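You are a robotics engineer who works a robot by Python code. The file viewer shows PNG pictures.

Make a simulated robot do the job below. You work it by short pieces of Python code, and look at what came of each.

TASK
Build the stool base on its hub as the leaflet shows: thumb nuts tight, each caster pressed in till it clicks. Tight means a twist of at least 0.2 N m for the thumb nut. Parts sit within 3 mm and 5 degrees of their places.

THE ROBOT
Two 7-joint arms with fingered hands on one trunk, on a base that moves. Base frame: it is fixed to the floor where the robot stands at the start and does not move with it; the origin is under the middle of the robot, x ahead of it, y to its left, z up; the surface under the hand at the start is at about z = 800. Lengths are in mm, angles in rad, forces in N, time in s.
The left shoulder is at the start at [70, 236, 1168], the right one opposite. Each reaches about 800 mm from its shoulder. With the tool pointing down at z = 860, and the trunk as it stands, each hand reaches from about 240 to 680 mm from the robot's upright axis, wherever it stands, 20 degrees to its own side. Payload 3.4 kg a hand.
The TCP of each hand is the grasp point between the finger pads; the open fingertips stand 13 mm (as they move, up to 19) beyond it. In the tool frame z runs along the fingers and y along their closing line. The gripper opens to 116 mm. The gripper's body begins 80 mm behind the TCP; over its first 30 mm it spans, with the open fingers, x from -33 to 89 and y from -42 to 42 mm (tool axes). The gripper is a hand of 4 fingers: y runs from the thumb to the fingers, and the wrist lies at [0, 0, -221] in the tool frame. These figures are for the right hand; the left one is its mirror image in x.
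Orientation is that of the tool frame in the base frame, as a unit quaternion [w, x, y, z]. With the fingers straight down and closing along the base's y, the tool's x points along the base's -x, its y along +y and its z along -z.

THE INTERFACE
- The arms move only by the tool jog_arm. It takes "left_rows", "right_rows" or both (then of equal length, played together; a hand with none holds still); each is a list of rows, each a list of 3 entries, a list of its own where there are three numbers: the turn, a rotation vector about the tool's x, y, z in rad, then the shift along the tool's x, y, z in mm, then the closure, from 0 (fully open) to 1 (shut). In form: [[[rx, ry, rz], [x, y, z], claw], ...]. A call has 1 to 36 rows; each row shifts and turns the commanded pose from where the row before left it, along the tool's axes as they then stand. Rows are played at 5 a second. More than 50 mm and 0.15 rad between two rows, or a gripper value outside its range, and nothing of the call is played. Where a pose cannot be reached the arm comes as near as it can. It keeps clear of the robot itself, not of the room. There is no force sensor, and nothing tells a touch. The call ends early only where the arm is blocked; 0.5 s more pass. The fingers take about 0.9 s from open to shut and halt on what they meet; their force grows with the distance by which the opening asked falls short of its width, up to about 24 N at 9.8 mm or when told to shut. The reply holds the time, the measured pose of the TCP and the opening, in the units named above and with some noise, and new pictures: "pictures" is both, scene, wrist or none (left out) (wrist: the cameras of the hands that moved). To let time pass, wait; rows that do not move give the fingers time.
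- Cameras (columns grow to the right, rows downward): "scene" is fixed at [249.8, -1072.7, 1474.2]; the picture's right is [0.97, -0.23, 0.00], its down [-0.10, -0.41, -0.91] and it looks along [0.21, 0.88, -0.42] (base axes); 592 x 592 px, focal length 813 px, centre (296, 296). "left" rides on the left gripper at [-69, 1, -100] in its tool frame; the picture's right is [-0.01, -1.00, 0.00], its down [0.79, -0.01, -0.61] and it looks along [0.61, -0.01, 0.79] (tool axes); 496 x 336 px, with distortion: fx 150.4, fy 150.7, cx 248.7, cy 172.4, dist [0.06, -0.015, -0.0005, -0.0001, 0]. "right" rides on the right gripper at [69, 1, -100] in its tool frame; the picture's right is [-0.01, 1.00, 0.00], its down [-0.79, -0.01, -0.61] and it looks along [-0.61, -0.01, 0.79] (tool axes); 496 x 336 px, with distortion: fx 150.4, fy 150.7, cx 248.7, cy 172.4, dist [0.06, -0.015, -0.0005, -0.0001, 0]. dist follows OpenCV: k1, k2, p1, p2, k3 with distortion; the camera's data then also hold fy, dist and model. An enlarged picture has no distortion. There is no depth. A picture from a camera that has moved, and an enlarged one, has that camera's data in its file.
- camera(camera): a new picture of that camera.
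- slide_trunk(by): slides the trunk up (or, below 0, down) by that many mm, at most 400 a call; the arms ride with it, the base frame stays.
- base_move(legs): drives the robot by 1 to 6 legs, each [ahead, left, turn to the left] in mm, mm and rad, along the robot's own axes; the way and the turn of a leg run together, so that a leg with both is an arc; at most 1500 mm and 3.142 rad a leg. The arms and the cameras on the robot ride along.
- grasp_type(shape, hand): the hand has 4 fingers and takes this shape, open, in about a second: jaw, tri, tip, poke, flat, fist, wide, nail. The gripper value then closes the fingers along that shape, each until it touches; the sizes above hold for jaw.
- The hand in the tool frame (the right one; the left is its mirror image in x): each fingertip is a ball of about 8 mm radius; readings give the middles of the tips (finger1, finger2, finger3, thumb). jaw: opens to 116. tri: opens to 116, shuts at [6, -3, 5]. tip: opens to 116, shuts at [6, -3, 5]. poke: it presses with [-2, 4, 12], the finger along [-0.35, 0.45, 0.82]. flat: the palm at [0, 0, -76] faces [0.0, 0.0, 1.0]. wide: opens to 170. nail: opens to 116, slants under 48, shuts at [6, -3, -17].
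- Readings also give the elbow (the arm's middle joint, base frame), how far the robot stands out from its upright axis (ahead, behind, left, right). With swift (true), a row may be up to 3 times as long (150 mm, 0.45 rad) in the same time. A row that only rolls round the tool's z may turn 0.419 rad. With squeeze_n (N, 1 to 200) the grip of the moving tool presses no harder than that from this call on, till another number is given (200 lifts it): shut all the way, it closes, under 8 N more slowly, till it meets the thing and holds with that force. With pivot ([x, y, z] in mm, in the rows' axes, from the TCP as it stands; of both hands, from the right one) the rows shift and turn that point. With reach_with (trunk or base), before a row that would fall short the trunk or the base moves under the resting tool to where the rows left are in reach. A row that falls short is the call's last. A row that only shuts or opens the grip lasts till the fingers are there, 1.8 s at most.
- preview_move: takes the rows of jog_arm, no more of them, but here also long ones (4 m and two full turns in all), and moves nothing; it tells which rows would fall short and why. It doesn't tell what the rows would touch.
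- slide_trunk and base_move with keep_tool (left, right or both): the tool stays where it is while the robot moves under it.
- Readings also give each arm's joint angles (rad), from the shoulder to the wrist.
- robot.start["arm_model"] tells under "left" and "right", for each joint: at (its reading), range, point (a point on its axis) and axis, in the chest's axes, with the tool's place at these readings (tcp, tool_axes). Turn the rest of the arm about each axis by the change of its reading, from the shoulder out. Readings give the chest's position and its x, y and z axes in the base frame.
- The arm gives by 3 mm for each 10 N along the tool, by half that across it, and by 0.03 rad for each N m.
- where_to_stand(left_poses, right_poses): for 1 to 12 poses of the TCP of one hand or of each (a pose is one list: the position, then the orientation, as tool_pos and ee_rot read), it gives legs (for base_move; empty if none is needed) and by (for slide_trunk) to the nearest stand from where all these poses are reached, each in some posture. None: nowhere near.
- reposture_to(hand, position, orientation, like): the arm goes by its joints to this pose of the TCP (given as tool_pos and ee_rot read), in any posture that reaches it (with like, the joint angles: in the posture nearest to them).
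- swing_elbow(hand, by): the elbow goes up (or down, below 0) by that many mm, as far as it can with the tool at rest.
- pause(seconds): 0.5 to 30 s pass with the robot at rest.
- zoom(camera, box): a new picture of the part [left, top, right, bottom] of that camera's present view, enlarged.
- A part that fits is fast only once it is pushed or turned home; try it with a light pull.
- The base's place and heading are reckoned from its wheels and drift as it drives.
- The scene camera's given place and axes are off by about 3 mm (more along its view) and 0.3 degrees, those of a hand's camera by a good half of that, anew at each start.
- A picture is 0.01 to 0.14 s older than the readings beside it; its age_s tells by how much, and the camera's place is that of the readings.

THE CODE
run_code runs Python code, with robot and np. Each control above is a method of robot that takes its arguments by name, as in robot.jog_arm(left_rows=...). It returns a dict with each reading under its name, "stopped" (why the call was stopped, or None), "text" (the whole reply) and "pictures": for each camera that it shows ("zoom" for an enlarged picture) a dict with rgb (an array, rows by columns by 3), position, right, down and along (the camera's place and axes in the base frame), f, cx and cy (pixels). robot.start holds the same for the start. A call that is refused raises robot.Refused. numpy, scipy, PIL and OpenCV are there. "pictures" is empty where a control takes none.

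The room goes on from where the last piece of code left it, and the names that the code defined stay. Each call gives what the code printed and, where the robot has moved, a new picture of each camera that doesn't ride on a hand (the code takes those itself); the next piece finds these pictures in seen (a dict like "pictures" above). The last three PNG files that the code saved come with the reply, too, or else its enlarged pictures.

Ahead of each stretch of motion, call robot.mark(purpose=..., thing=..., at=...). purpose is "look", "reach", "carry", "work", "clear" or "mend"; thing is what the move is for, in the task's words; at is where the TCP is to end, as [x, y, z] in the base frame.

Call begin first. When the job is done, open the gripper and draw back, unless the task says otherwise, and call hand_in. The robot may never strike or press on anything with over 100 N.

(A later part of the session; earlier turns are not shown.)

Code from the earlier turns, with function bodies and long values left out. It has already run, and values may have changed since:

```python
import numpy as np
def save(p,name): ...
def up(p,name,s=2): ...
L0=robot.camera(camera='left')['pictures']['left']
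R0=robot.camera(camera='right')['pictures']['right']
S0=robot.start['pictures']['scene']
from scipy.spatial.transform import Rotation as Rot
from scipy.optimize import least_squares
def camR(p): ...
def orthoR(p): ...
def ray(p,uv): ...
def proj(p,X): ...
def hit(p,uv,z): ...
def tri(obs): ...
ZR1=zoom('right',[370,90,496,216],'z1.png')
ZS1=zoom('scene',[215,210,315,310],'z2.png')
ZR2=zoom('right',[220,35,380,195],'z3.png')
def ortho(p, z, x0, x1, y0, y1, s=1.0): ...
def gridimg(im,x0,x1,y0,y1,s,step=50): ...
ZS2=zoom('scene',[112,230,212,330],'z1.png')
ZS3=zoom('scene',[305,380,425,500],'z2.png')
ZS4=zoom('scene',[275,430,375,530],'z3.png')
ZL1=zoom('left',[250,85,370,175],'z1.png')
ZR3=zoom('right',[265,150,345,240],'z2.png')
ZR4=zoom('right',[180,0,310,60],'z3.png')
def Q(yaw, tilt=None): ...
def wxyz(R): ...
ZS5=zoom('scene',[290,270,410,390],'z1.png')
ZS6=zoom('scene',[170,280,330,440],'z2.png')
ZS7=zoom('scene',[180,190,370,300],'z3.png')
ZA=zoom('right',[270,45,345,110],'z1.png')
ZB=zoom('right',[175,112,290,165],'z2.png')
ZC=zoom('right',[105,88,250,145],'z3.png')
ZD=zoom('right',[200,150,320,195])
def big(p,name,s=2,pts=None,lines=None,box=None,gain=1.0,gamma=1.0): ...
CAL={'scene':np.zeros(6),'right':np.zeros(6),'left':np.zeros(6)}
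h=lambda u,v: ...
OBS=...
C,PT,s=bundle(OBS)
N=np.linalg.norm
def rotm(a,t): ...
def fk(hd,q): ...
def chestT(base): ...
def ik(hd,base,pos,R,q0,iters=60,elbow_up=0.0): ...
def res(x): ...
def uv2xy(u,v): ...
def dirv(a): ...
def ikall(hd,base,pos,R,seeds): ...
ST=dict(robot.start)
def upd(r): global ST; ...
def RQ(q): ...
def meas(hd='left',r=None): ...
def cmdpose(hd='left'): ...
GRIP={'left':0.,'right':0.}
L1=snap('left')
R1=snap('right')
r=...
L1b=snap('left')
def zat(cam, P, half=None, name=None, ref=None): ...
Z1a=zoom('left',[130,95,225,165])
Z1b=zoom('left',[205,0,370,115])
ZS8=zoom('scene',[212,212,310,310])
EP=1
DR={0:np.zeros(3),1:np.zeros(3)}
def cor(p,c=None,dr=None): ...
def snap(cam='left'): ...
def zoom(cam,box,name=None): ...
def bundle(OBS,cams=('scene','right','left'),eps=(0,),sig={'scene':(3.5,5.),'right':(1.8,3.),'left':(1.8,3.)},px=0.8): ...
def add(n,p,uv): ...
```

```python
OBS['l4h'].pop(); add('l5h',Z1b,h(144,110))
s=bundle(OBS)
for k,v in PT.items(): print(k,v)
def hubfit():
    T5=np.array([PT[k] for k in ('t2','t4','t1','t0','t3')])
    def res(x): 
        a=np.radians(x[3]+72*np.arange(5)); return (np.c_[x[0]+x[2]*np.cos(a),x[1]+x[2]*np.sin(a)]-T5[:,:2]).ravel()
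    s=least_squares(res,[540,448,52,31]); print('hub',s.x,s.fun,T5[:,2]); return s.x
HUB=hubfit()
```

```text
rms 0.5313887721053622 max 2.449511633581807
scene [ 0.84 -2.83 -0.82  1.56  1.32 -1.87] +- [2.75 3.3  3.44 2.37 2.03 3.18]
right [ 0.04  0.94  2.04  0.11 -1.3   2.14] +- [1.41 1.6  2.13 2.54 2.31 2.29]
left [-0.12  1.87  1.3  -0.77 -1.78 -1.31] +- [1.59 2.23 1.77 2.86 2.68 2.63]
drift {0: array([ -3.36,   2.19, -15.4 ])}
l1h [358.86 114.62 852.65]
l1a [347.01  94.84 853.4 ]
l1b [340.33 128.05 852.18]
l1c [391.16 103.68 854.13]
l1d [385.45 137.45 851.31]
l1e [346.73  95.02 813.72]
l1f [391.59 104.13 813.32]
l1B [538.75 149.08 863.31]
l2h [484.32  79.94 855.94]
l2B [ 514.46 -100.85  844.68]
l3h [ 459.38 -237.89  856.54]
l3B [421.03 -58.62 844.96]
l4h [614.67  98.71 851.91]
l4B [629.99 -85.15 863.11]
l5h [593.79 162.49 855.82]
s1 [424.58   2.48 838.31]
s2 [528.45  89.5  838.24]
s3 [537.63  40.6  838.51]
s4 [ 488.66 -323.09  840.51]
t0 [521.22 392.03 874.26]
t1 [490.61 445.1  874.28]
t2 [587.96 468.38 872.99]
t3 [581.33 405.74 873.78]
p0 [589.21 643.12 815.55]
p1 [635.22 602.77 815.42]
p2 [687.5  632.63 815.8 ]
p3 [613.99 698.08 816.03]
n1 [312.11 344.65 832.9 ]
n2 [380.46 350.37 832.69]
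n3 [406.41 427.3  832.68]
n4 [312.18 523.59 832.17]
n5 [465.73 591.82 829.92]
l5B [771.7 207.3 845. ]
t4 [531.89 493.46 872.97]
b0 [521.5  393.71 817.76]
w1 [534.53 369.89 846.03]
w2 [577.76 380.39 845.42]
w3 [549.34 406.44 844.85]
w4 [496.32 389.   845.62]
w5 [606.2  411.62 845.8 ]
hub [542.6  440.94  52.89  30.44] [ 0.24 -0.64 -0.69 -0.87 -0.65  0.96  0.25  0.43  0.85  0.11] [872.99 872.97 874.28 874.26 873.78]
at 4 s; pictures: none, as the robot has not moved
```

```python
def PR(yaw,tilt=(0,0)): return Rot.from_rotvec(np.radians([tilt[0],tilt[1],0]))*Q(yaw)
def decomp(R,near=0):
    z=R.apply([0,0,1]); ax=np.cross([0,0,-1],z); sn=N(ax); ang=np.arctan2(sn,-z[2])
    tv=ax/sn*ang if sn>1e-9 else np.zeros(3)
    R0_=Rot.from_rotvec(-tv)*R; x=R0_.apply([1,0,0]); yaw=np.degrees(np.arctan2(-x[1],-x[0]))
    return near+(yaw-near+180)%360-180,np.degrees(tv[:2])
CMD={}
def sync(hd='left',near=None):
    p,R=cmdpose(hd); yaw,t=decomp(R,CMD[hd][3] if near is None else near); CMD[hd]=np.r_[p,yaw,t,GRIP[hd]]; return CMD[hd]
def W(pos=None,yaw=None,tilt=None,g=None,r=40): return dict(pos=pos,yaw=yaw,tilt=tilt,g=g,r=r)
def plan(wps,hd='left',v=40,w=0.135,nmin=1,ease=True,n=None):
    S=[CMD[hd].copy()]; rad=[0]
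    for a in wps:
        s=S[-1].copy()
        if a['pos'] is not None: s[:3]=a['pos']
        if a['yaw'] is not None: s[3]=a['yaw']
        if a['tilt'] is not None: s[4:6]=a['tilt']
        if a['g'] is not None: s[6]=a['g']
        S.append(s); rad.append(a['r'])
    D=[S[0]]
    lin=lambda a,b,k=40:[a+(b-a)*t for t in np.linspace(0,1,k)[1:]]
    for i in range(1,len(S)):
        if i<len(S)-1 and rad[i]>0:
            la,lb=max(N(S[i][:3]-S[i-1][:3]),1e-6),max(N(S[i+1][:3]-S[i][:3]),1e-6)
            fa=min(0.5 if i>1 else 0.7,rad[i]/la); fb=min(0.5 if i<len(S)-2 else 0.7,rad[i]/lb)
            A=S[i]+(S[i-1]-S[i])*fa; B=S[i]+(S[i+1]-S[i])*fb
            D+=lin(D[-1],A); D+=[(1-t)**2*A+2*t*(1-t)*S[i]+t*t*B for t in np.linspace(0,1,30)[1:]]
        else: D+=lin(D[-1],S[i])
    D=np.array(D); dd=np.diff(D,axis=0)
    cost=np.maximum(np.maximum(N(dd[:,:3],axis=1)/v,np.radians(N(dd[:,3:6],axis=1))/w),np.abs(dd[:,6])*3)+1e-9
    c=np.r_[0,np.cumsum(cost)]; T=c[-1]
    if n is None: n=max(nmin,int(np.ceil(T+(1.5 if ease and T>1 else 0))))
    if ease and n>=4:
        k=np.ones(n); k[0]=0.5; k[-1]=0.35; k[-2]=0.75
    elif ease and n==3: k=np.array([0.8,1,0.6])
    else: k=np.ones(n)
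    if k.sum()<T-1e-6: return plan(wps,hd,v,w,nmin,ease,n+1)
    ts=np.cumsum(k)/k.sum()*T
    return np.array([[np.interp(t,c,D[:,j]) for j in range(7)] for t in ts])
def torows(P,hd='left'):
    rows=[]; a=CMD[hd]
    for b in P:
        Ra,Rb=PR(a[3],a[4:6]),PR(b[3],b[4:6])
        rows.append([[float(x) for x in (Ra.inv()*Rb).as_rotvec()],[float(x) for x in Ra.inv().apply(b[:3]-a[:3])],float(np.clip(b[6],0,1))]); a=b
    return rows
def short(r,hd='left'):
    return 't %s pos %s w %s q %s elbow %s stopped %s'%(r.get('t'),r.get(hd+'_tool_pos'),r.get(hd+'_grip_width'),r.get(hd+'_joint angles'),r.get(hd+'_elbow'),r.get('stopped'))
def prev(P,hd='left'):
    if len(P)>36: P=np.r_[P[1:-1:2],P[-1:]]
    r=robot.preview_move(**{hd+'_rows':torows(P,hd)}); return r['text'].split('\n')[0]
def play(P,hd='left',quiet=False,**kw):
    for i in range(0,len(P),36):
        Pi=P[i:i+36]
        r=upd(robot.jog_arm(**{hd+'_rows':torows(Pi,hd)},**kw)); CMD[hd]=Pi[-1].copy(); GRIP[hd]=float(np.clip(Pi[-1][6],0,1))
        extra=[l for l in r['text'].split('\n') if not l.startswith(('t:','left_','right_','trunk travel','robot x','stands out','chest '))]
        if extra: print('NOTE',extra)
        if r['stopped'] or any('short' in e for e in extra):
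            print(short(r,hd)); sync(hd); raise RuntimeError('stopped: %s'%r['stopped'])
    if not quiet: print(short(r,hd))
    return r
def go(*wps,hd='left',v=40,w=0.135,check=True,hold=0,ease=True,quiet=False,**kw):
    P=plan(wps,hd,v,w,ease=ease)
    if hold: P=np.r_[P,np.repeat(P[-1:],hold,0)]
    if check:
        t=prev(P,hd)
        if 'fall short' in t and 'no row' not in t and 'none' not in t.lower()[:40]: raise RuntimeError(t)
    return play(P,hd,quiet,**kw)
print(sync('left',-42),sync('right',-42))
def legpose(i):
    hh,B=PT['l%dh'%i],PT['l%dB'%i]; d=B-hh; return hh,np.degrees(np.arctan2(d[1],d[0]))
hh,az=legpose(4); G=hh+67*dirv(az); print(G,az)
PL=plan([W([G[0]-15,G[1]+15,1000],az+170,g=0.45,r=60),W([G[0],G[1],915],az+180,(0,0),0.5)])
PRr=plan([W([90,-250,1130],-70)],'right',n=len(PL))
print(len(PL),prev(PL),prev(PRr,'right'))
```

```text
[ 487.53  208.57 1128.07  -42.61   -0.01    0.06    0.  ] [ 333.88  -86.58 1150.59  -42.65   -0.01    0.08    0.  ]
[620.23  31.95 851.91] -85.2383127019199
20 every row is in reach every row is in reach
at 4 s; pictures: scene
```

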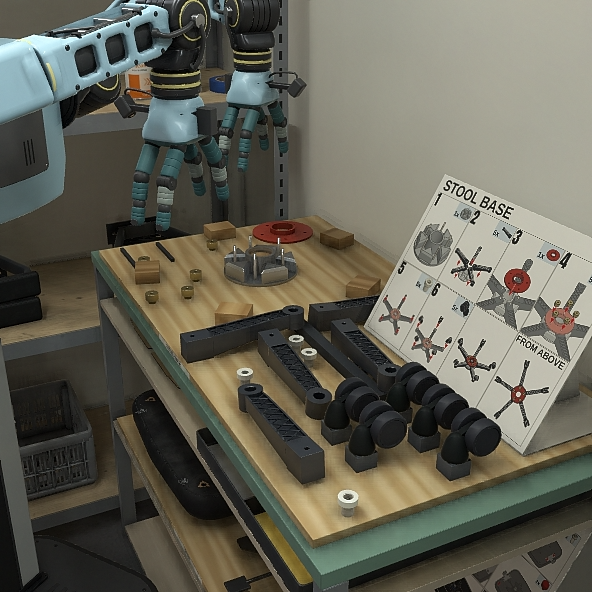

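```python
robot.mark(purpose='reach',thing='leg',at=[620,32,847])
r=upd(robot.jog_arm(left_rows=torows(PL),right_rows=torows(PRr,'right'))); print(r['text'])
CMD['left']=PL[-1].copy(); CMD['right']=PRr[-1].copy(); GRIP['left']=0.5
L2=snap(); big(L2,'l.png',pts=[PT['l4h'],PT['l4B'],PT['s2'],PT['s3']])
def toolrel(p,r=None):
    pos,R=meas('left',r); return R.inv().apply(p['position']-pos),R.inv().apply(orthoR(p))
MOUNT=[]
for p,r in ((L0,robot.start),(L2,ST)): MOUNT.append(toolrel(p,r)); print(MOUNT[-1])
print(CMD['left'])
```

```text
t: 9.5
left_tool_pos: [620.8, 33.2, 915.0]
left_ee_rot: [0.0, 0.736, -0.677, -0.001]
left_grip_width: 58.3
left_shape: jaw
left_fingertips: [[-19.0, 37.7, 5.3], [19.7, 36.7, 4.6], [19.4, -37.0, 5.0], [-19.3, -37.1, 4.8]]
left_joint angles: [-1.154, 2.553, 0.501, 1.375, -0.941, 0.908, 1.201]
left_elbow: [488.0, 248.3, 1312.3]
right_tool_pos: [89.9, -250.1, 1130.9]
right_ee_rot: [0.001, 0.572, 0.82, 0.0]
right_grip_width: 115.8
right_shape: jaw
right_fingertips: [[18.8, 65.8, 4.7], [-19.4, 66.7, 5.3], [-18.7, -65.9, 4.5], [18.8, -66.4, 6.1]]
right_joint angles: [1.759, 1.314, -1.344, 2.293, 1.883, -1.838, -0.07]
right_elbow: [-199.8, -301.6, 1261.0]
left joints allow a turn about the tool's z of: [4.189, -1.745]
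right joints allow a turn about the tool's z of: [2.967, -2.967]
trunk travel left (down, up): [-744.0, 196.0]
robot x, y, heading: [17.7, 171.2, -0.746]
stands out: [605.0, 263.0, 449.0, 560.0]
chest position: [16.6, 168.3, 1237.5]
chest axes: [[0.7356, -0.6774, -0.0026], [0.6774, 0.7356, 0.0002], [0.0018, -0.0019, 1.0]]
(array([ -68.8,    0.5, -100.9]), array([[-0.01, -1.  ,  0.  ],
       [ 0.79, -0.01, -0.61],
       [ 0.61, -0.01,  0.79]]))
(array([ -67.38,    3.74, -100.5 ]), array([[-0.01, -1.  , -0.  ],
       [ 0.8 , -0.01, -0.61],
       [ 0.61, -0.01,  0.8 ]]))
[620.23  31.95 915.    94.76   0.     0.     0.5 ]
at 9 s; pictures: scene, l.png
```

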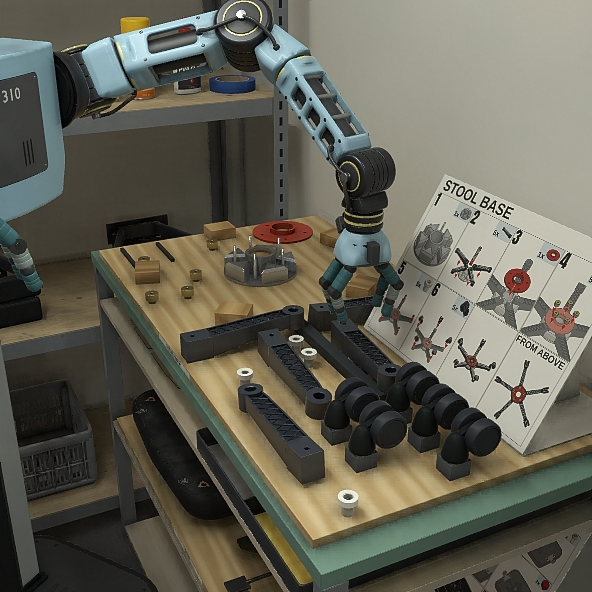

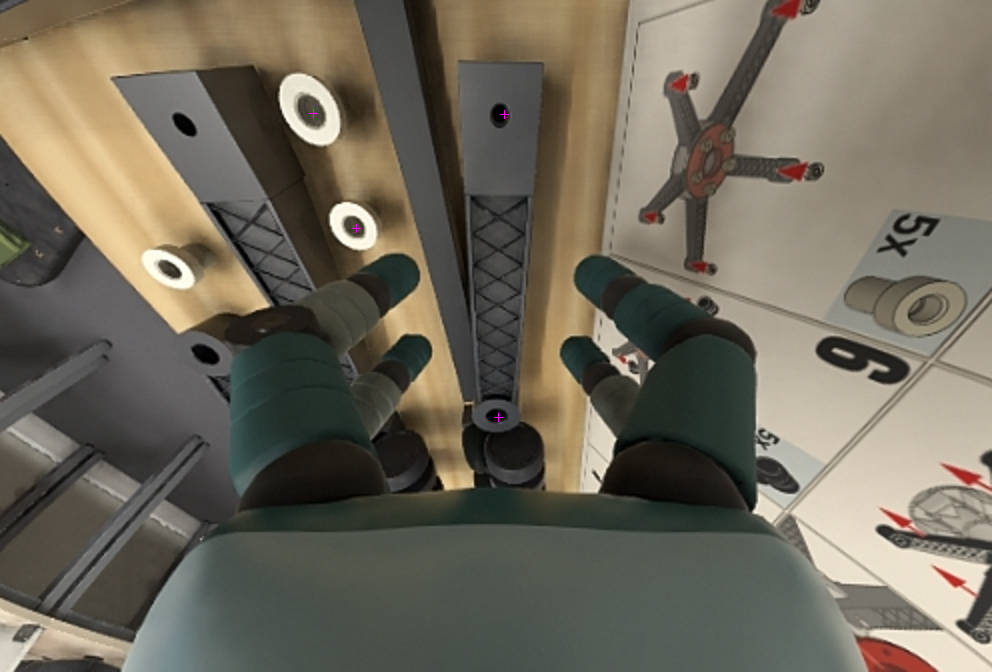

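```python
# nominal mount: camera axes in the tool frame
MR=np.mean([m[1] for m in MOUNT],0); u_,_,vt=np.linalg.svd(MR); MR=u_@vt; MP=np.array([-69.,1,-100])
def campose(p):
    R=orthoR(p).T@MR
    return np.asarray(p['position'])-R@MP,Rot.from_matrix(R)
for p in (L0,L1,L2):
    a,R=campose(p); print(a,decomp(R))
print(MR.round(4).tolist())
Z2a=zoom('left',[205,22,295,105]); Z2b=zoom('left',[50,20,210,155]); Z2c=zoom('left',[205,175,290,232])
big(Z2a,'z1.png',gamma=0.8); big(Z2b,'z2.png',gamma=0.8); big(Z2c,'z3.png',gamma=0.7)
```

```text
[ 322.86  347.39 1057.9 ] (np.float64(-0.07508540422210785), array([-0.06,  0.08]))
[ 487.11  207.7  1128.47] (np.float64(-42.626933410636155), array([0.06, 0.14]))
[618.38  31.52 915.4 ] (np.float64(94.85691549485688), array([0.16, 0.04]))
[[-0.0099, -1.0, -0.0008], [0.7948, -0.0074, -0.6068], [0.6067, -0.0066, 0.7949]]
at 9 s; pictures: z1.png, z2.png, z3.png
```

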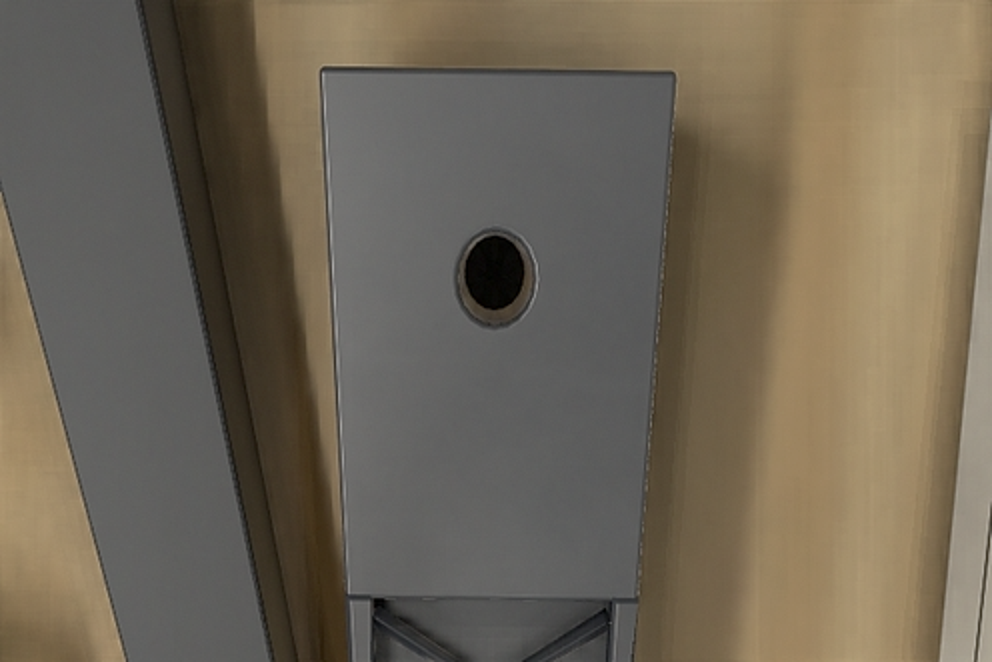

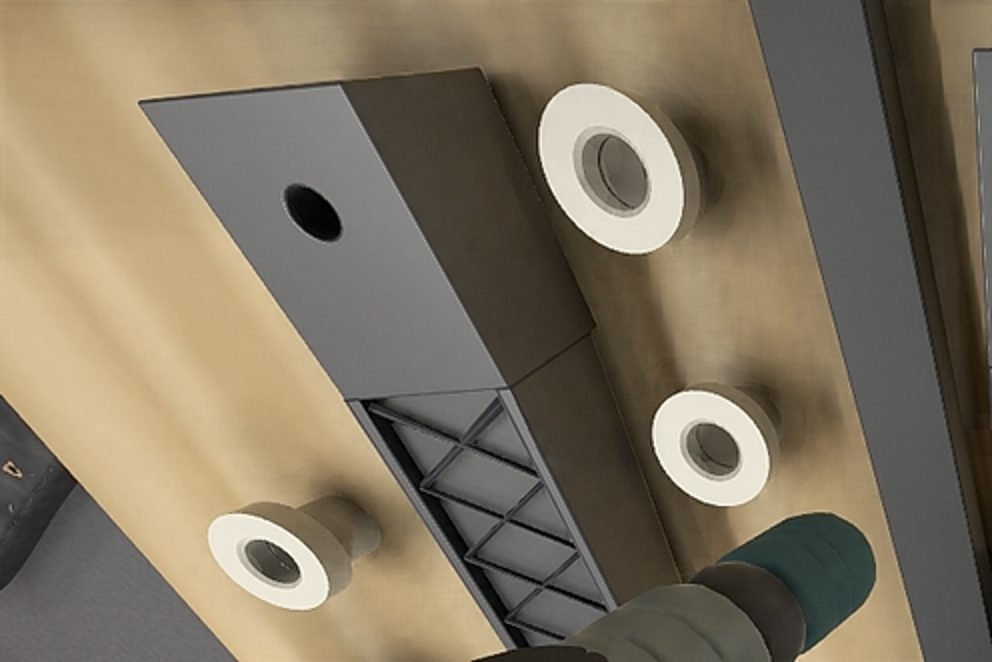

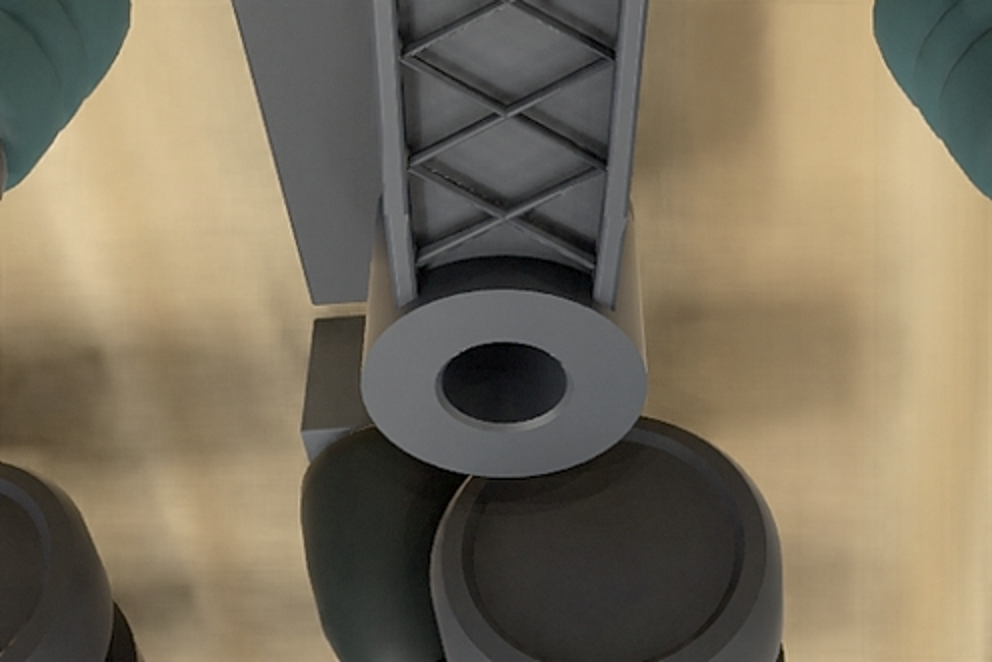

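```python
from scipy.ndimage import map_coordinates, gaussian_filter
def circle(c,r,R=None,a0=0,a1=360,n=48):
    a=np.radians(np.linspace(a0,a1,n)); P=np.c_[r*np.cos(a),r*np.sin(a),0*a]
    return (P if R is None else R.apply(P))+np.asarray(c,float)
def seg(a,b,n=20,m=0.06): 
    a,b=np.array(a,float),np.array(b,float); return a+np.linspace(m,1-m,n)[:,None]*(b-a)
def prep(p):
    if 'g' not in p:
        p['g']=gaussian_filter(np.sqrt(np.asarray(p['rgb'],np.float32))*16,(0.8,0.8,0))
    return p['g']
def edges(p,uv,nrm,k,pol=0):
    g=prep(p); H,Wd=g.shape[:2]; ts=np.arange(-k-1,k+1.01,0.5)
    X=uv[:,None,:]+ts[None,:,None]*nrm[:,None,:]
    ok=(X[...,0].min(1)>1)&(X[...,0].max(1)<Wd-2)&(X[...,1].min(1)>1)&(X[...,1].max(1)<H-2)
    V=np.stack([map_coordinates(g[...,c],[X[...,1],X[...,0]],order=1,mode='nearest') for c in range(3)],-1)
    dV=V[:,2:]-V[:,:-2]; t=ts[1:-1]
    G=N(dV,axis=2)/1.73 if pol==0 else np.maximum(pol*dV.mean(2),0)
    i=np.argmax((G*np.exp(-0.5*(t/(1.3*k))**2))[:,1:-1],1)+1; j=np.arange(len(uv))
    a,b,c=G[j,i-1],G[j,i],G[j,i+1]; den=a-2*b+c
    off=np.where(den<-1e-6,0.5*(a-c)/np.minimum(den,-1e-6),0).clip(-1,1)
    return t[i]+0.5*off,ok&(b>1.5),b
def efit(pics,model,x0,sig=None,ks=(8,4,2.5),verbose=True,raw=False,fs=0.5):
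    # model(x,p) -> list of polylines, or of (polyline,polarity)
    x=np.array(x0,float); x0=x.copy(); cp=[p if raw else cor(p) for p in pics]
    def lines(x,p): return [(l if isinstance(l,tuple) else (l,0)) for l in model(x,p)]
    for k in ks:
        T=[]
        for p,c in zip(pics,cp):
            tg=[];nn=[];oo=[]
            for Ln,pol in lines(x,p):
                uv=proj(c,Ln); d=np.gradient(uv,axis=0); d/=N(d,axis=1,keepdims=True)+1e-9; nr=np.c_[d[:,1],-d[:,0]]
                t,ok,b=edges(p,uv,nr,k,pol); tg.append(uv+t[:,None]*nr); nn.append(nr); oo.append(ok)
            T.append((np.concatenate(tg),np.concatenate(nn),np.concatenate(oo)))
        def res(x):
            r=[(((proj(c,np.concatenate([l for l,_ in lines(x,p)]))-tg)*nn).sum(1))[ok] for p,c,(tg,nn,ok) in zip(pics,cp,T)]
            if sig is not None: r.append((x-x0)/np.array(sig,float)*0.5)
            return np.concatenate(r)
        s=least_squares(res,x,loss='cauchy',f_scale=max(fs,k/6)); x=s.x
    if verbose: print('fit',x,'n',len(s.fun),'med',round(float(np.median(np.abs(s.fun))),2),'inl',round(float(np.mean(np.abs(s.fun)<0.8)),2))
    return x
def show(p,model,x,name,s=2,raw=False,**kw):
    return big(p if raw else cor(p),name,s,lines=[(l[0] if isinstance(l,tuple) else l) for l in model(x,p)],**kw)
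def circobs(p,uv,z,r,R=None,pol=0,ks=(6,3,2),verbose=True):
    c=hit(cor(p),uv,z); m=lambda x,p:[(circle([x[0],x[1],z],x[2],R),pol)]
    x=efit([p],m,[c[0],c[1],r],ks=ks,verbose=verbose); return proj(cor(p),[x[0],x[1],z])[0]
def setobs(n,p,uv):
    OBS[n]=[o for o in OBS.get(n,[]) if o[0] is not p]+[(p,uv)]
setobs('l4h',Z2a,circobs(Z2a,h(497,277),852,4.1))
setobs('l2h',Z2b,circobs(Z2b,h(313,213),856,4.0))
for n,uv in (('s1',h(268,560)),('s2',h(611,175)),('s3',h(710,450))): setobs(n,Z2b,circobs(Z2b,uv,838.3,14))
setobs('l4B',Z2c,circobs(Z2c,h(504,388),863,19))
for n in ('s1','s2','s3'):
    for p,uv in list(OBS[n]):
        if p['f']>300 and p is not Z2b: setobs(n,p,circobs(p,uv,838.3,14))
s=bundle(OBS,px=0.6)
for k in ('l4h','l4B','l1h','l1B','l2h','s1','s2','s3'): print(k,PT[k])
HUB=hubfit()
```

```text
fit [612.74  95.11   3.85] n 48 med 0.63 inl 0.54
fit [482.87  78.14   3.98] n 48 med 0.37 inl 0.9
fit [422.42   0.43  12.55] n 48 med 0.06 inl 1.0
fit [526.78  87.64  12.59] n 48 med 0.05 inl 1.0
fit [535.6   38.27  12.59] n 48 med 0.06 inl 1.0
fit [628.14 -87.3   19.05] n 48 med 0.1 inl 0.94
fit [424.95   2.36  12.58] n 41 med 0.08 inl 1.0
fit [424.75   3.89  12.54] n 48 med 0.07 inl 1.0
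fit [424.17   2.5   12.56] n 48 med 0.04 inl 1.0
fit [529.18  89.75  12.61] n 48 med 0.08 inl 1.0
fit [528.83  90.75  12.61] n 48 med 0.05 inl 0.98
fit [528.51  89.72  12.59] n 48 med 0.07 inl 1.0
fit [538.16  40.5   12.61] n 48 med 0.05 inl 1.0
fit [537.82  41.63  12.57] n 48 med 0.06 inl 0.98
rms 0.7179950842725344 max 3.5760020762977263
scene [ 1.24 -1.65 -0.45  2.41  1.54 -1.16] +- [2.72 2.45 3.   1.9  1.77 2.52]
right [-0.59  1.2   2.48 -0.18 -1.23  3.28] +- [1.02 1.29 1.51 2.27 1.89 2.1 ]
left [ 0.96  1.6   0.81 -0.25 -1.99 -0.85] +- [0.59 1.23 1.44 2.31 1.96 2.02]
drift {0: array([ -4.4 ,   2.16, -16.4 ])}
l4h [613.73  95.85 852.91]
l4B [629.1  -86.52 863.21]
l1h [358.55 113.61 853.05]
l1B [538.39 147.68 863.72]
l2h [483.89  78.84 856.21]
s1 [424.12   1.57 839.22]
s2 [528.17  88.45 839.2 ]
s3 [536.97  39.27 839.24]
hub [542.59 439.1   52.77  30.4 ] [ 0.16 -0.6  -0.68 -0.77 -0.57  0.95  0.29  0.4   0.81  0.02] [873.71 873.78 875.01 874.88 874.37]
at 9 s; pictures: none, as the robot has not moved
```

```python
for i in range(2):
    r=upd(robot.pause(seconds=0.5)); p=snap(); a,R=campose(p); print(r['left_tool_pos'],r['left_ee_rot'],a,decomp(R),r['left_joint angles'],r['chest position'])
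    z=zoom('left',[50,20,210,155]); print(circobs(z,h(611,175),839.2,12.6),z['position'])
print(OBS['s2'][-1][1],[o[1] for o in OBS['s2']])
```

```text
[620.6, 33.3, 915.1] [0.0, 0.736, -0.677, -0.001] [618.25  31.53 915.49] (np.float64(94.85567377478844), array([0.17, 0.05])) [-1.152, 2.553, 0.501, 1.377, -0.941, 0.908, 1.201] [16.6, 168.2, 1237.5]
fit [528.37  88.26  12.53] n 48 med 0.06 inl 1.0
[307.04  86.9 ] [ 611.5   99.9 1015.7]
[620.6, 33.3, 915.1] [0.0, 0.736, -0.677, -0.001] [618.25  31.53 915.49] (np.float64(94.85567377478844), array([0.17, 0.05])) [-1.152, 2.553, 0.501, 1.377, -0.941, 0.908, 1.201] [16.6, 168.2, 1237.5]
fit [528.36  88.25  12.53] n 48 med 0.06 inl 1.0
[307.    86.93] [ 611.5   99.9 1015.7]
[233.43  58.27] [array([305.7 ,  86.14]), array([438.88, 212.38]), array([466.36, 216.44]), array([233.43,  58.27])]
at 10 s; pictures: scene, 069_zoom.png, 072_zoom.png
```

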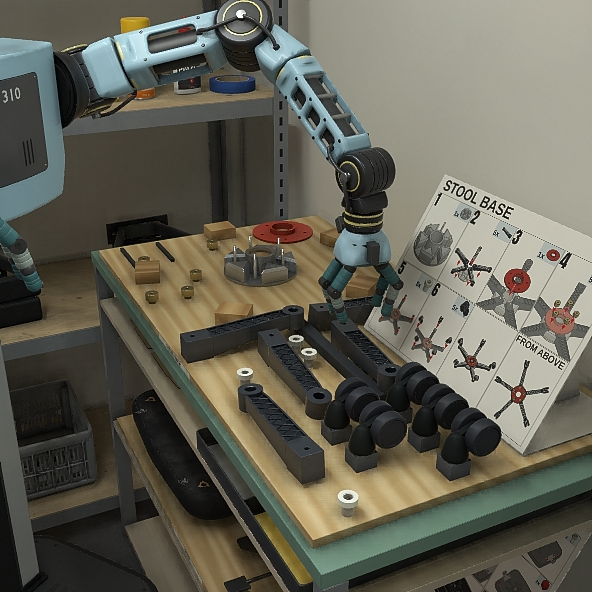

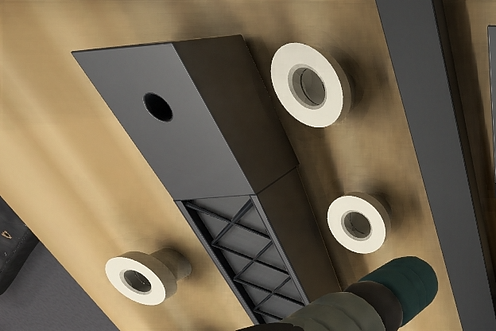

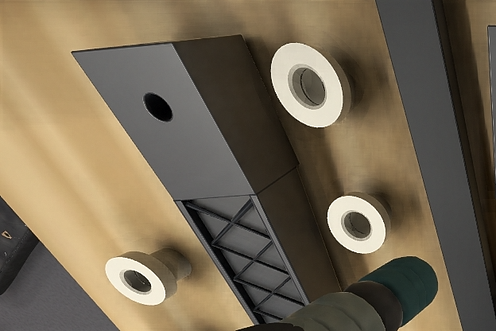

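```python
for k in OBS: OBS[k]=[o for o in OBS[k] if all(o[0] is not z for z in (Z2a,Z2b,Z2c))]
Z2a=zoom('left',[205,22,295,105]); Z2b=zoom('left',[50,20,210,155]); Z2c=zoom('left',[205,175,290,232])
setobs('l2h',Z2b,circobs(Z2b,h(315,214),856,4.0))
for n,uv in (('s1',h(270,561)),('s2',h(613,175)),('s3',h(712,450))): setobs(n,Z2b,circobs(Z2b,uv,839,12.6))
setobs('l4B',Z2c,circobs(Z2c,h(506,388),863,19))
LG=dict(w=17.,a=15.5,b=29.5,L=183.,hb=11.,rb=19.,rh=4.)
def legR(yaw,pitch=0,roll=0): return Rot.from_euler('ZYX',[yaw,pitch,roll],degrees=True)
def legmodel(x,p,LG=LG):
    R=legR(*x[3:6]); T=lambda P:R.apply(P)+x[:3]; w,a,b=LG['w'],LG['a'],LG['b']
    return [T(seg((-a,-w,0),(-a,w,0))),T(seg((-a,w,0),(b,w,0))),T(seg((-a,-w,0),(b,-w,0))),T(seg((b,-w+4,0),(b,w-4,0),10)),T(circle((0,0,0),LG['rh'],n=24)),T(circle((LG['L'],0,LG['hb']),LG['rb']))]
m=lambda x,p:legmodel(np.r_[x[:2],853,x[2],0,0],p,dict(LG,w=x[3],a=x[4],b=x[5],L=x[6],rb=x[7],rh=x[8]))
x=efit([Z2a,Z2c],m,[613.7,95.8,-85.2,17,15.5,29.5,183,19,4.1],ks=(10,5,3))
setobs('l4h',Z2a,proj(cor(Z2a),[x[0],x[1],853])[0])
show(Z2a,m,x,'z1.png',gamma=0.8); show(Z2c,m,x,'z2.png',gamma=0.8)
s=bundle(OBS,px=0.6)
for k in ('l4h','l4B','l1h','l1B','l2h','s1','s2','s3'): print(k,PT[k])
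```

```text
fit [483.93  78.69   3.97] n 48 med 0.35 inl 0.9
fit [424.2    1.36  12.5 ] n 48 med 0.05 inl 1.0
fit [528.26  88.24  12.55] n 48 med 0.05 inl 1.0
fit [537.04  39.    12.57] n 48 med 0.07 inl 1.0
fit [629.3  -86.95  19.06] n 48 med 0.07 inl 0.94
fit [613.73  96.52 -85.15  16.63  15.52  30.19 182.91  18.93   3.01] n 142 med 0.14 inl 0.92
rms 0.6922032520718264 max 3.6319414837431436
scene [ 1.08 -2.15 -0.91  1.79  1.79 -1.89] +- [2.7  2.53 3.09 1.92 1.75 2.55]
right [-0.73  1.12  2.74 -0.32 -1.4   2.81] +- [1.05 1.32 1.57 2.28 1.92 2.08]
left [ 1.24  1.74  0.97  0.85 -2.46 -1.15] +- [0.61 1.28 1.51 2.4  2.01 2.06]
drift {0: array([ -4.42,   2.05, -16.16])}
l4h [613.96  96.51 852.25]
l4B [629.44 -86.62 863.03]
l1h [358.62 113.36 852.61]
l1B [538.5  147.5  863.37]
l2h [484.    78.6  855.87]
s1 [424.23   1.3  838.92]
s2 [528.35  88.25 838.82]
s3 [537.19  39.04 838.92]
at 10 s; pictures: z1.png, z2.png
```

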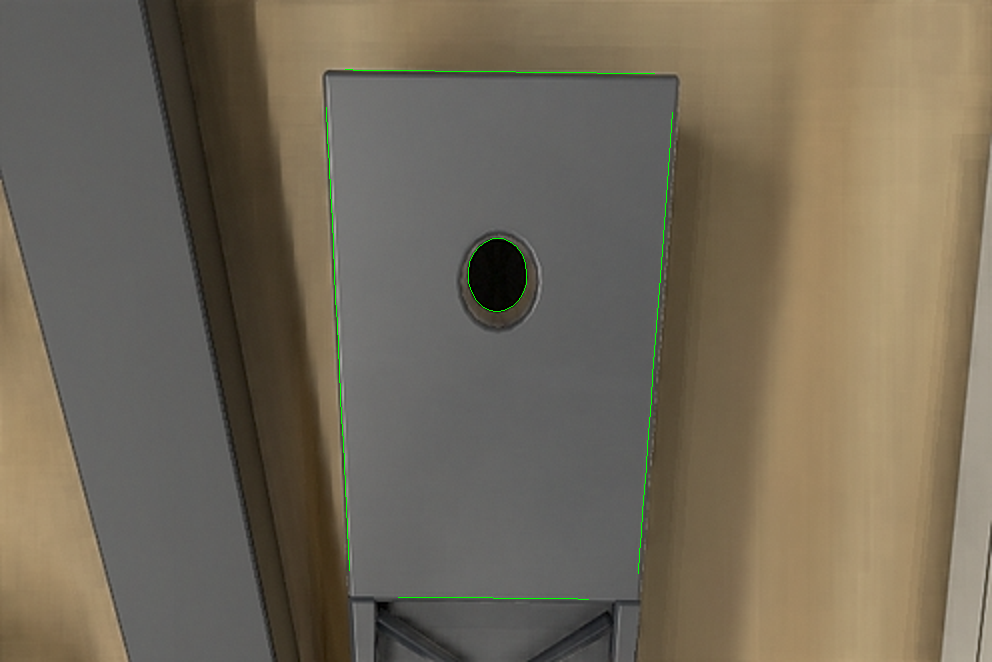

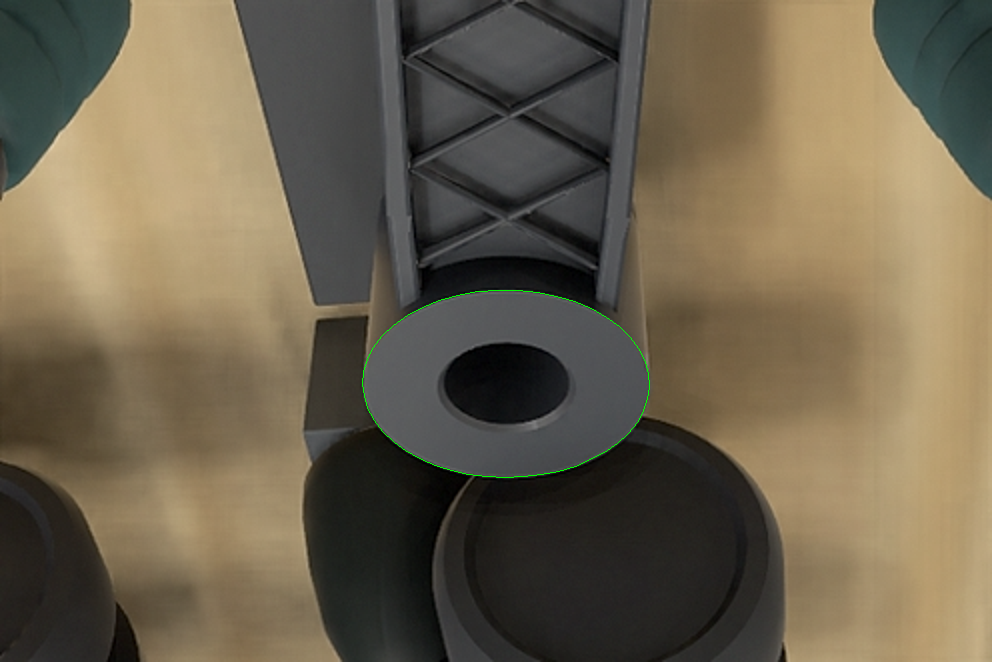

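```python
LG.update(w=16.7,a=15.5,b=30.2,L=183.,hb=11.,rb=19.,rh=4.2)
P=plan([W([621.5,31.5,847])]); print(prev(P))
def trunk(by,**kw):
    r=upd(robot.slide_trunk(by=by,**kw)); print(short(r))
    if 'keep_tool' not in kw: CMD['left'][2]+=by
    CMD['right'][2]+=by
    return r
trunk(-69)
p=snap(); print(campose(p)[0],decomp(campose(p)[1])); big(cor(p),'l.png',pts=[PT['l4h'],PT['l4B']])
ZSa=zoom('scene',[300,280,400,380],'z1.png')
```

```text
left hand would fall short: row 1, 2, 3, 4 (row 1: joint 1, 2 at its end (1 is at the shoulder); short by 8.0 mm and 0.0 rad; another posture of the arm reaches the last pose; with reach_with the robot looks for a place from which the rows are in reach)
t 11.9 pos [618.3, 31.1, 848.3] w 58.2 q [-1.148, 2.559, 0.494, 1.375, -0.927, 0.906, 1.192] elbow [485.4, 248.6, 1241.3] stopped None
[617.76  31.76 849.16] (np.float64(94.91796739710719), array([0.01, 0.2 ]))
at 12 s; pictures: scene, l.png, z1.png
```

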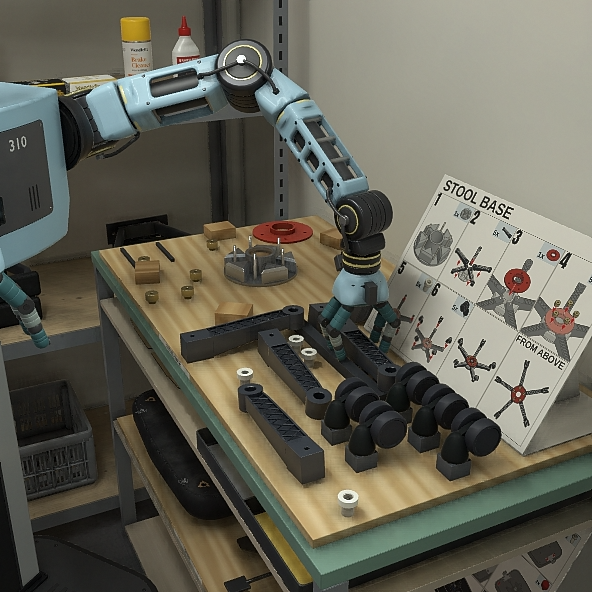

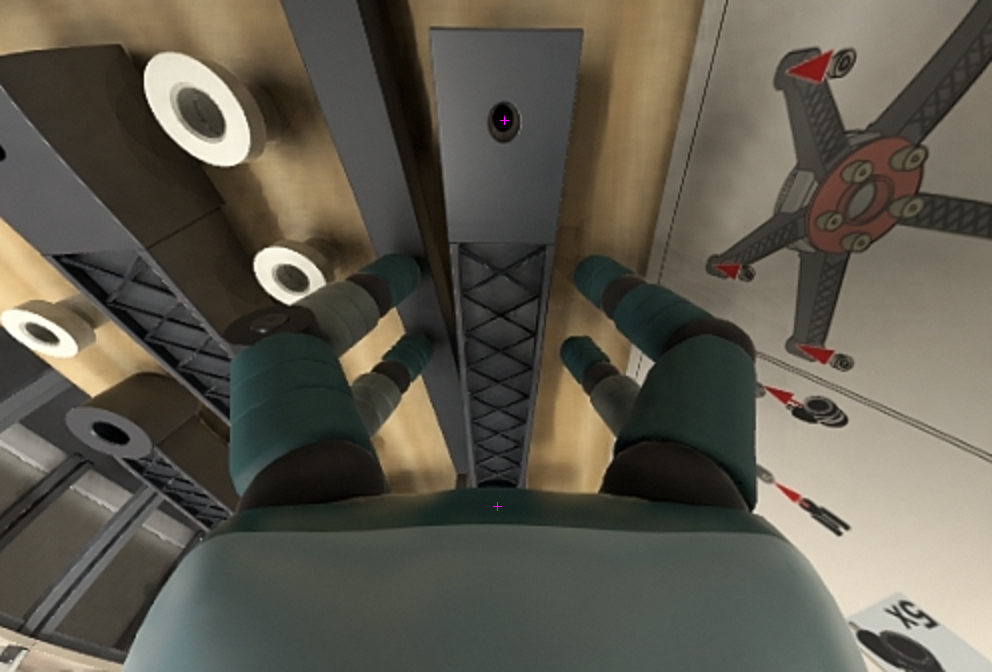

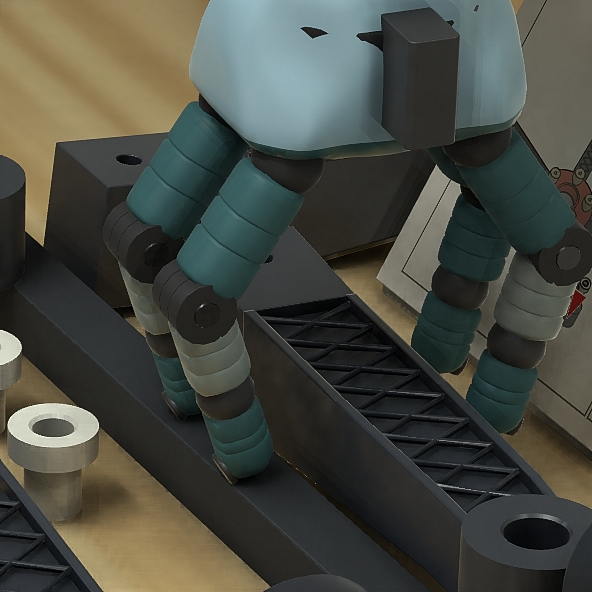

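```python
def grip(g,hd='left',**kw):
    P=CMD[hd].copy(); P[6]=g; r=play(P[None],hd,**kw); print(r[hd+'_fingertips']); return r
def prev(P,hd='left'):
    if len(P)>36: P=np.r_[P[1:-1:2],P[-1:]]
    r=robot.preview_move(**{hd+'_rows':torows(P,hd)}); return r['text'].split('\n')[0]
def go(*wps,hd='left',v=40,w=0.135,check=True,hold=0,ease=True,quiet=False,**kw):
    P=plan(wps,hd,v,w,ease=ease)
    if hold: P=np.r_[P,np.repeat(P[-1:],hold,0)]
    if check:
        t=prev(P,hd)
        if not t.startswith('every row is in reach'): raise RuntimeError(t)
    return play(P,hd,quiet,**kw)
print(sync())
grip(1.0)
Z3a=zoom('left',[200,8,305,128]); big(Z3a,'z1.png',gamma=0.8)
ZSa=zoom('scene',[300,280,400,380],'z2.png')
print(campose(Z3a)[0],decomp(campose(Z3a)[1]))
```

```text
[620.06  32.89 845.67  94.83  -0.02  -0.     0.5 ]
NOTE ["left joints allow a turn about the tool's z of: [4.189, -1.745]"]
t 15.0 pos [619.2, 31.7, 846.8] w 30.7 q [-1.152, 2.557, 0.496, 1.374, -0.923, 0.904, 1.189] elbow [487.6, 249.3, 1244.4] stopped None
[[-19.1, 20.6, 3.5], [18.5, 21.6, 3.8], [19.5, -21.2, 3.6], [-18.5, -22.1, 3.0]]
[618.67  29.96 848.75] (np.float64(94.7896048707654), array([-0.15,  0.28]))
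at 15 s; pictures: scene, z1.png, z2.png
```

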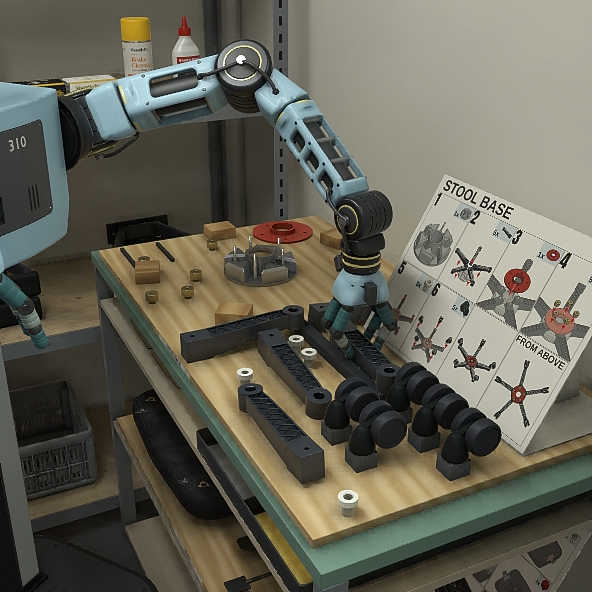

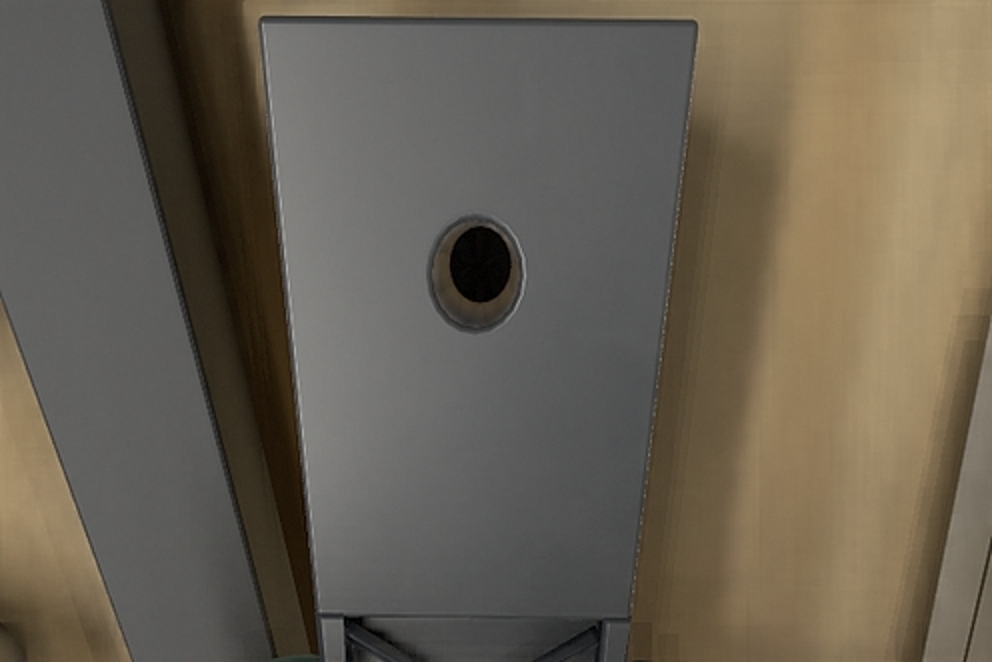

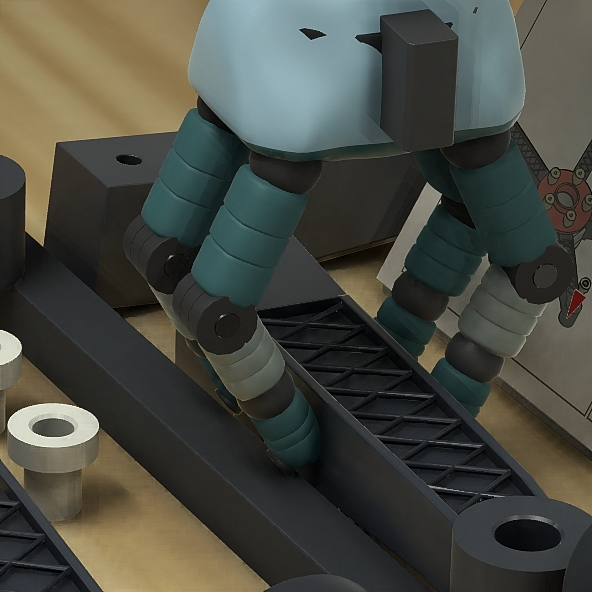

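```python
def play(P,hd='left',quiet=False,**kw):
    for i in range(0,len(P),36):
        Pi=P[i:i+36]
        r=upd(robot.jog_arm(**{hd+'_rows':torows(Pi,hd)},**kw)); CMD[hd]=Pi[-1].copy(); GRIP[hd]=float(np.clip(Pi[-1][6],0,1))
        extra=[l for l in r['text'].split('\n') if not l.startswith(('t:','left_','right_','trunk travel','robot x','stands out','chest ','left joints allow','right joints allow'))]
        if extra: print('NOTE',extra)
        if r['stopped'] or any('short' in e for e in extra):
            print(short(r,hd)); sync(hd); raise RuntimeError('stopped: %s'%r['stopped'])
    if not quiet: print(short(r,hd))
    return r
HUB=hubfit()
def stud(k): return np.r_[HUB[:2],874.]+HUB[2]*dirv(HUB[3]+72*k)
k=4; az=HUB[3]+72*k-360; G=stud(k)+67*dirv(az); print(G,az)
robot.mark(purpose='carry',thing='leg',at=[float(G[0]),float(G[1]),853])
c=CMD['left']
go(W([c[0]-2,c[1]+3,935],r=45),W([603,250,938],108,r=90),W([G[0],G[1],935],az+180,r=15),W([G[0],G[1],916]),hold=1)
L4=snap(); big(cor(L4),'l.png',pts=[stud(i) for i in range(5)])
Z4a=zoom('left',[200,8,305,128]); big(cor(Z4a),'z1.png',gamma=0.8,pts=[stud(4)])
ZSa=zoom('scene',[235,195,345,305],'z2.png')
print(campose(Z4a)[0],decomp(campose(Z4a)[1]),CMD['left'])
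```

```text
hub [542.67 439.31  52.82  30.4 ] [ 0.19 -0.55 -0.68 -0.81 -0.58  0.93  0.28  0.43  0.79 -0.  ] [873.05 873.03 874.28 874.24 873.73]
[632.26 359.76 874.  ] -41.60177028139941
t 18.7 pos [632.0, 360.2, 915.8] w 30.3 q [0.225, 2.063, -0.754, 1.773, -1.134, 1.035, 1.428] elbow [393.4, 485.8, 1280.4] stopped None
[630.94 358.95 917.22] (np.float64(138.3549311522056), array([-0.03,  0.11])) [632.26 359.76 916.   138.4   -0.02  -0.     1.  ]
at 19 s; pictures: scene, l.png, z1.png, z2.png
```

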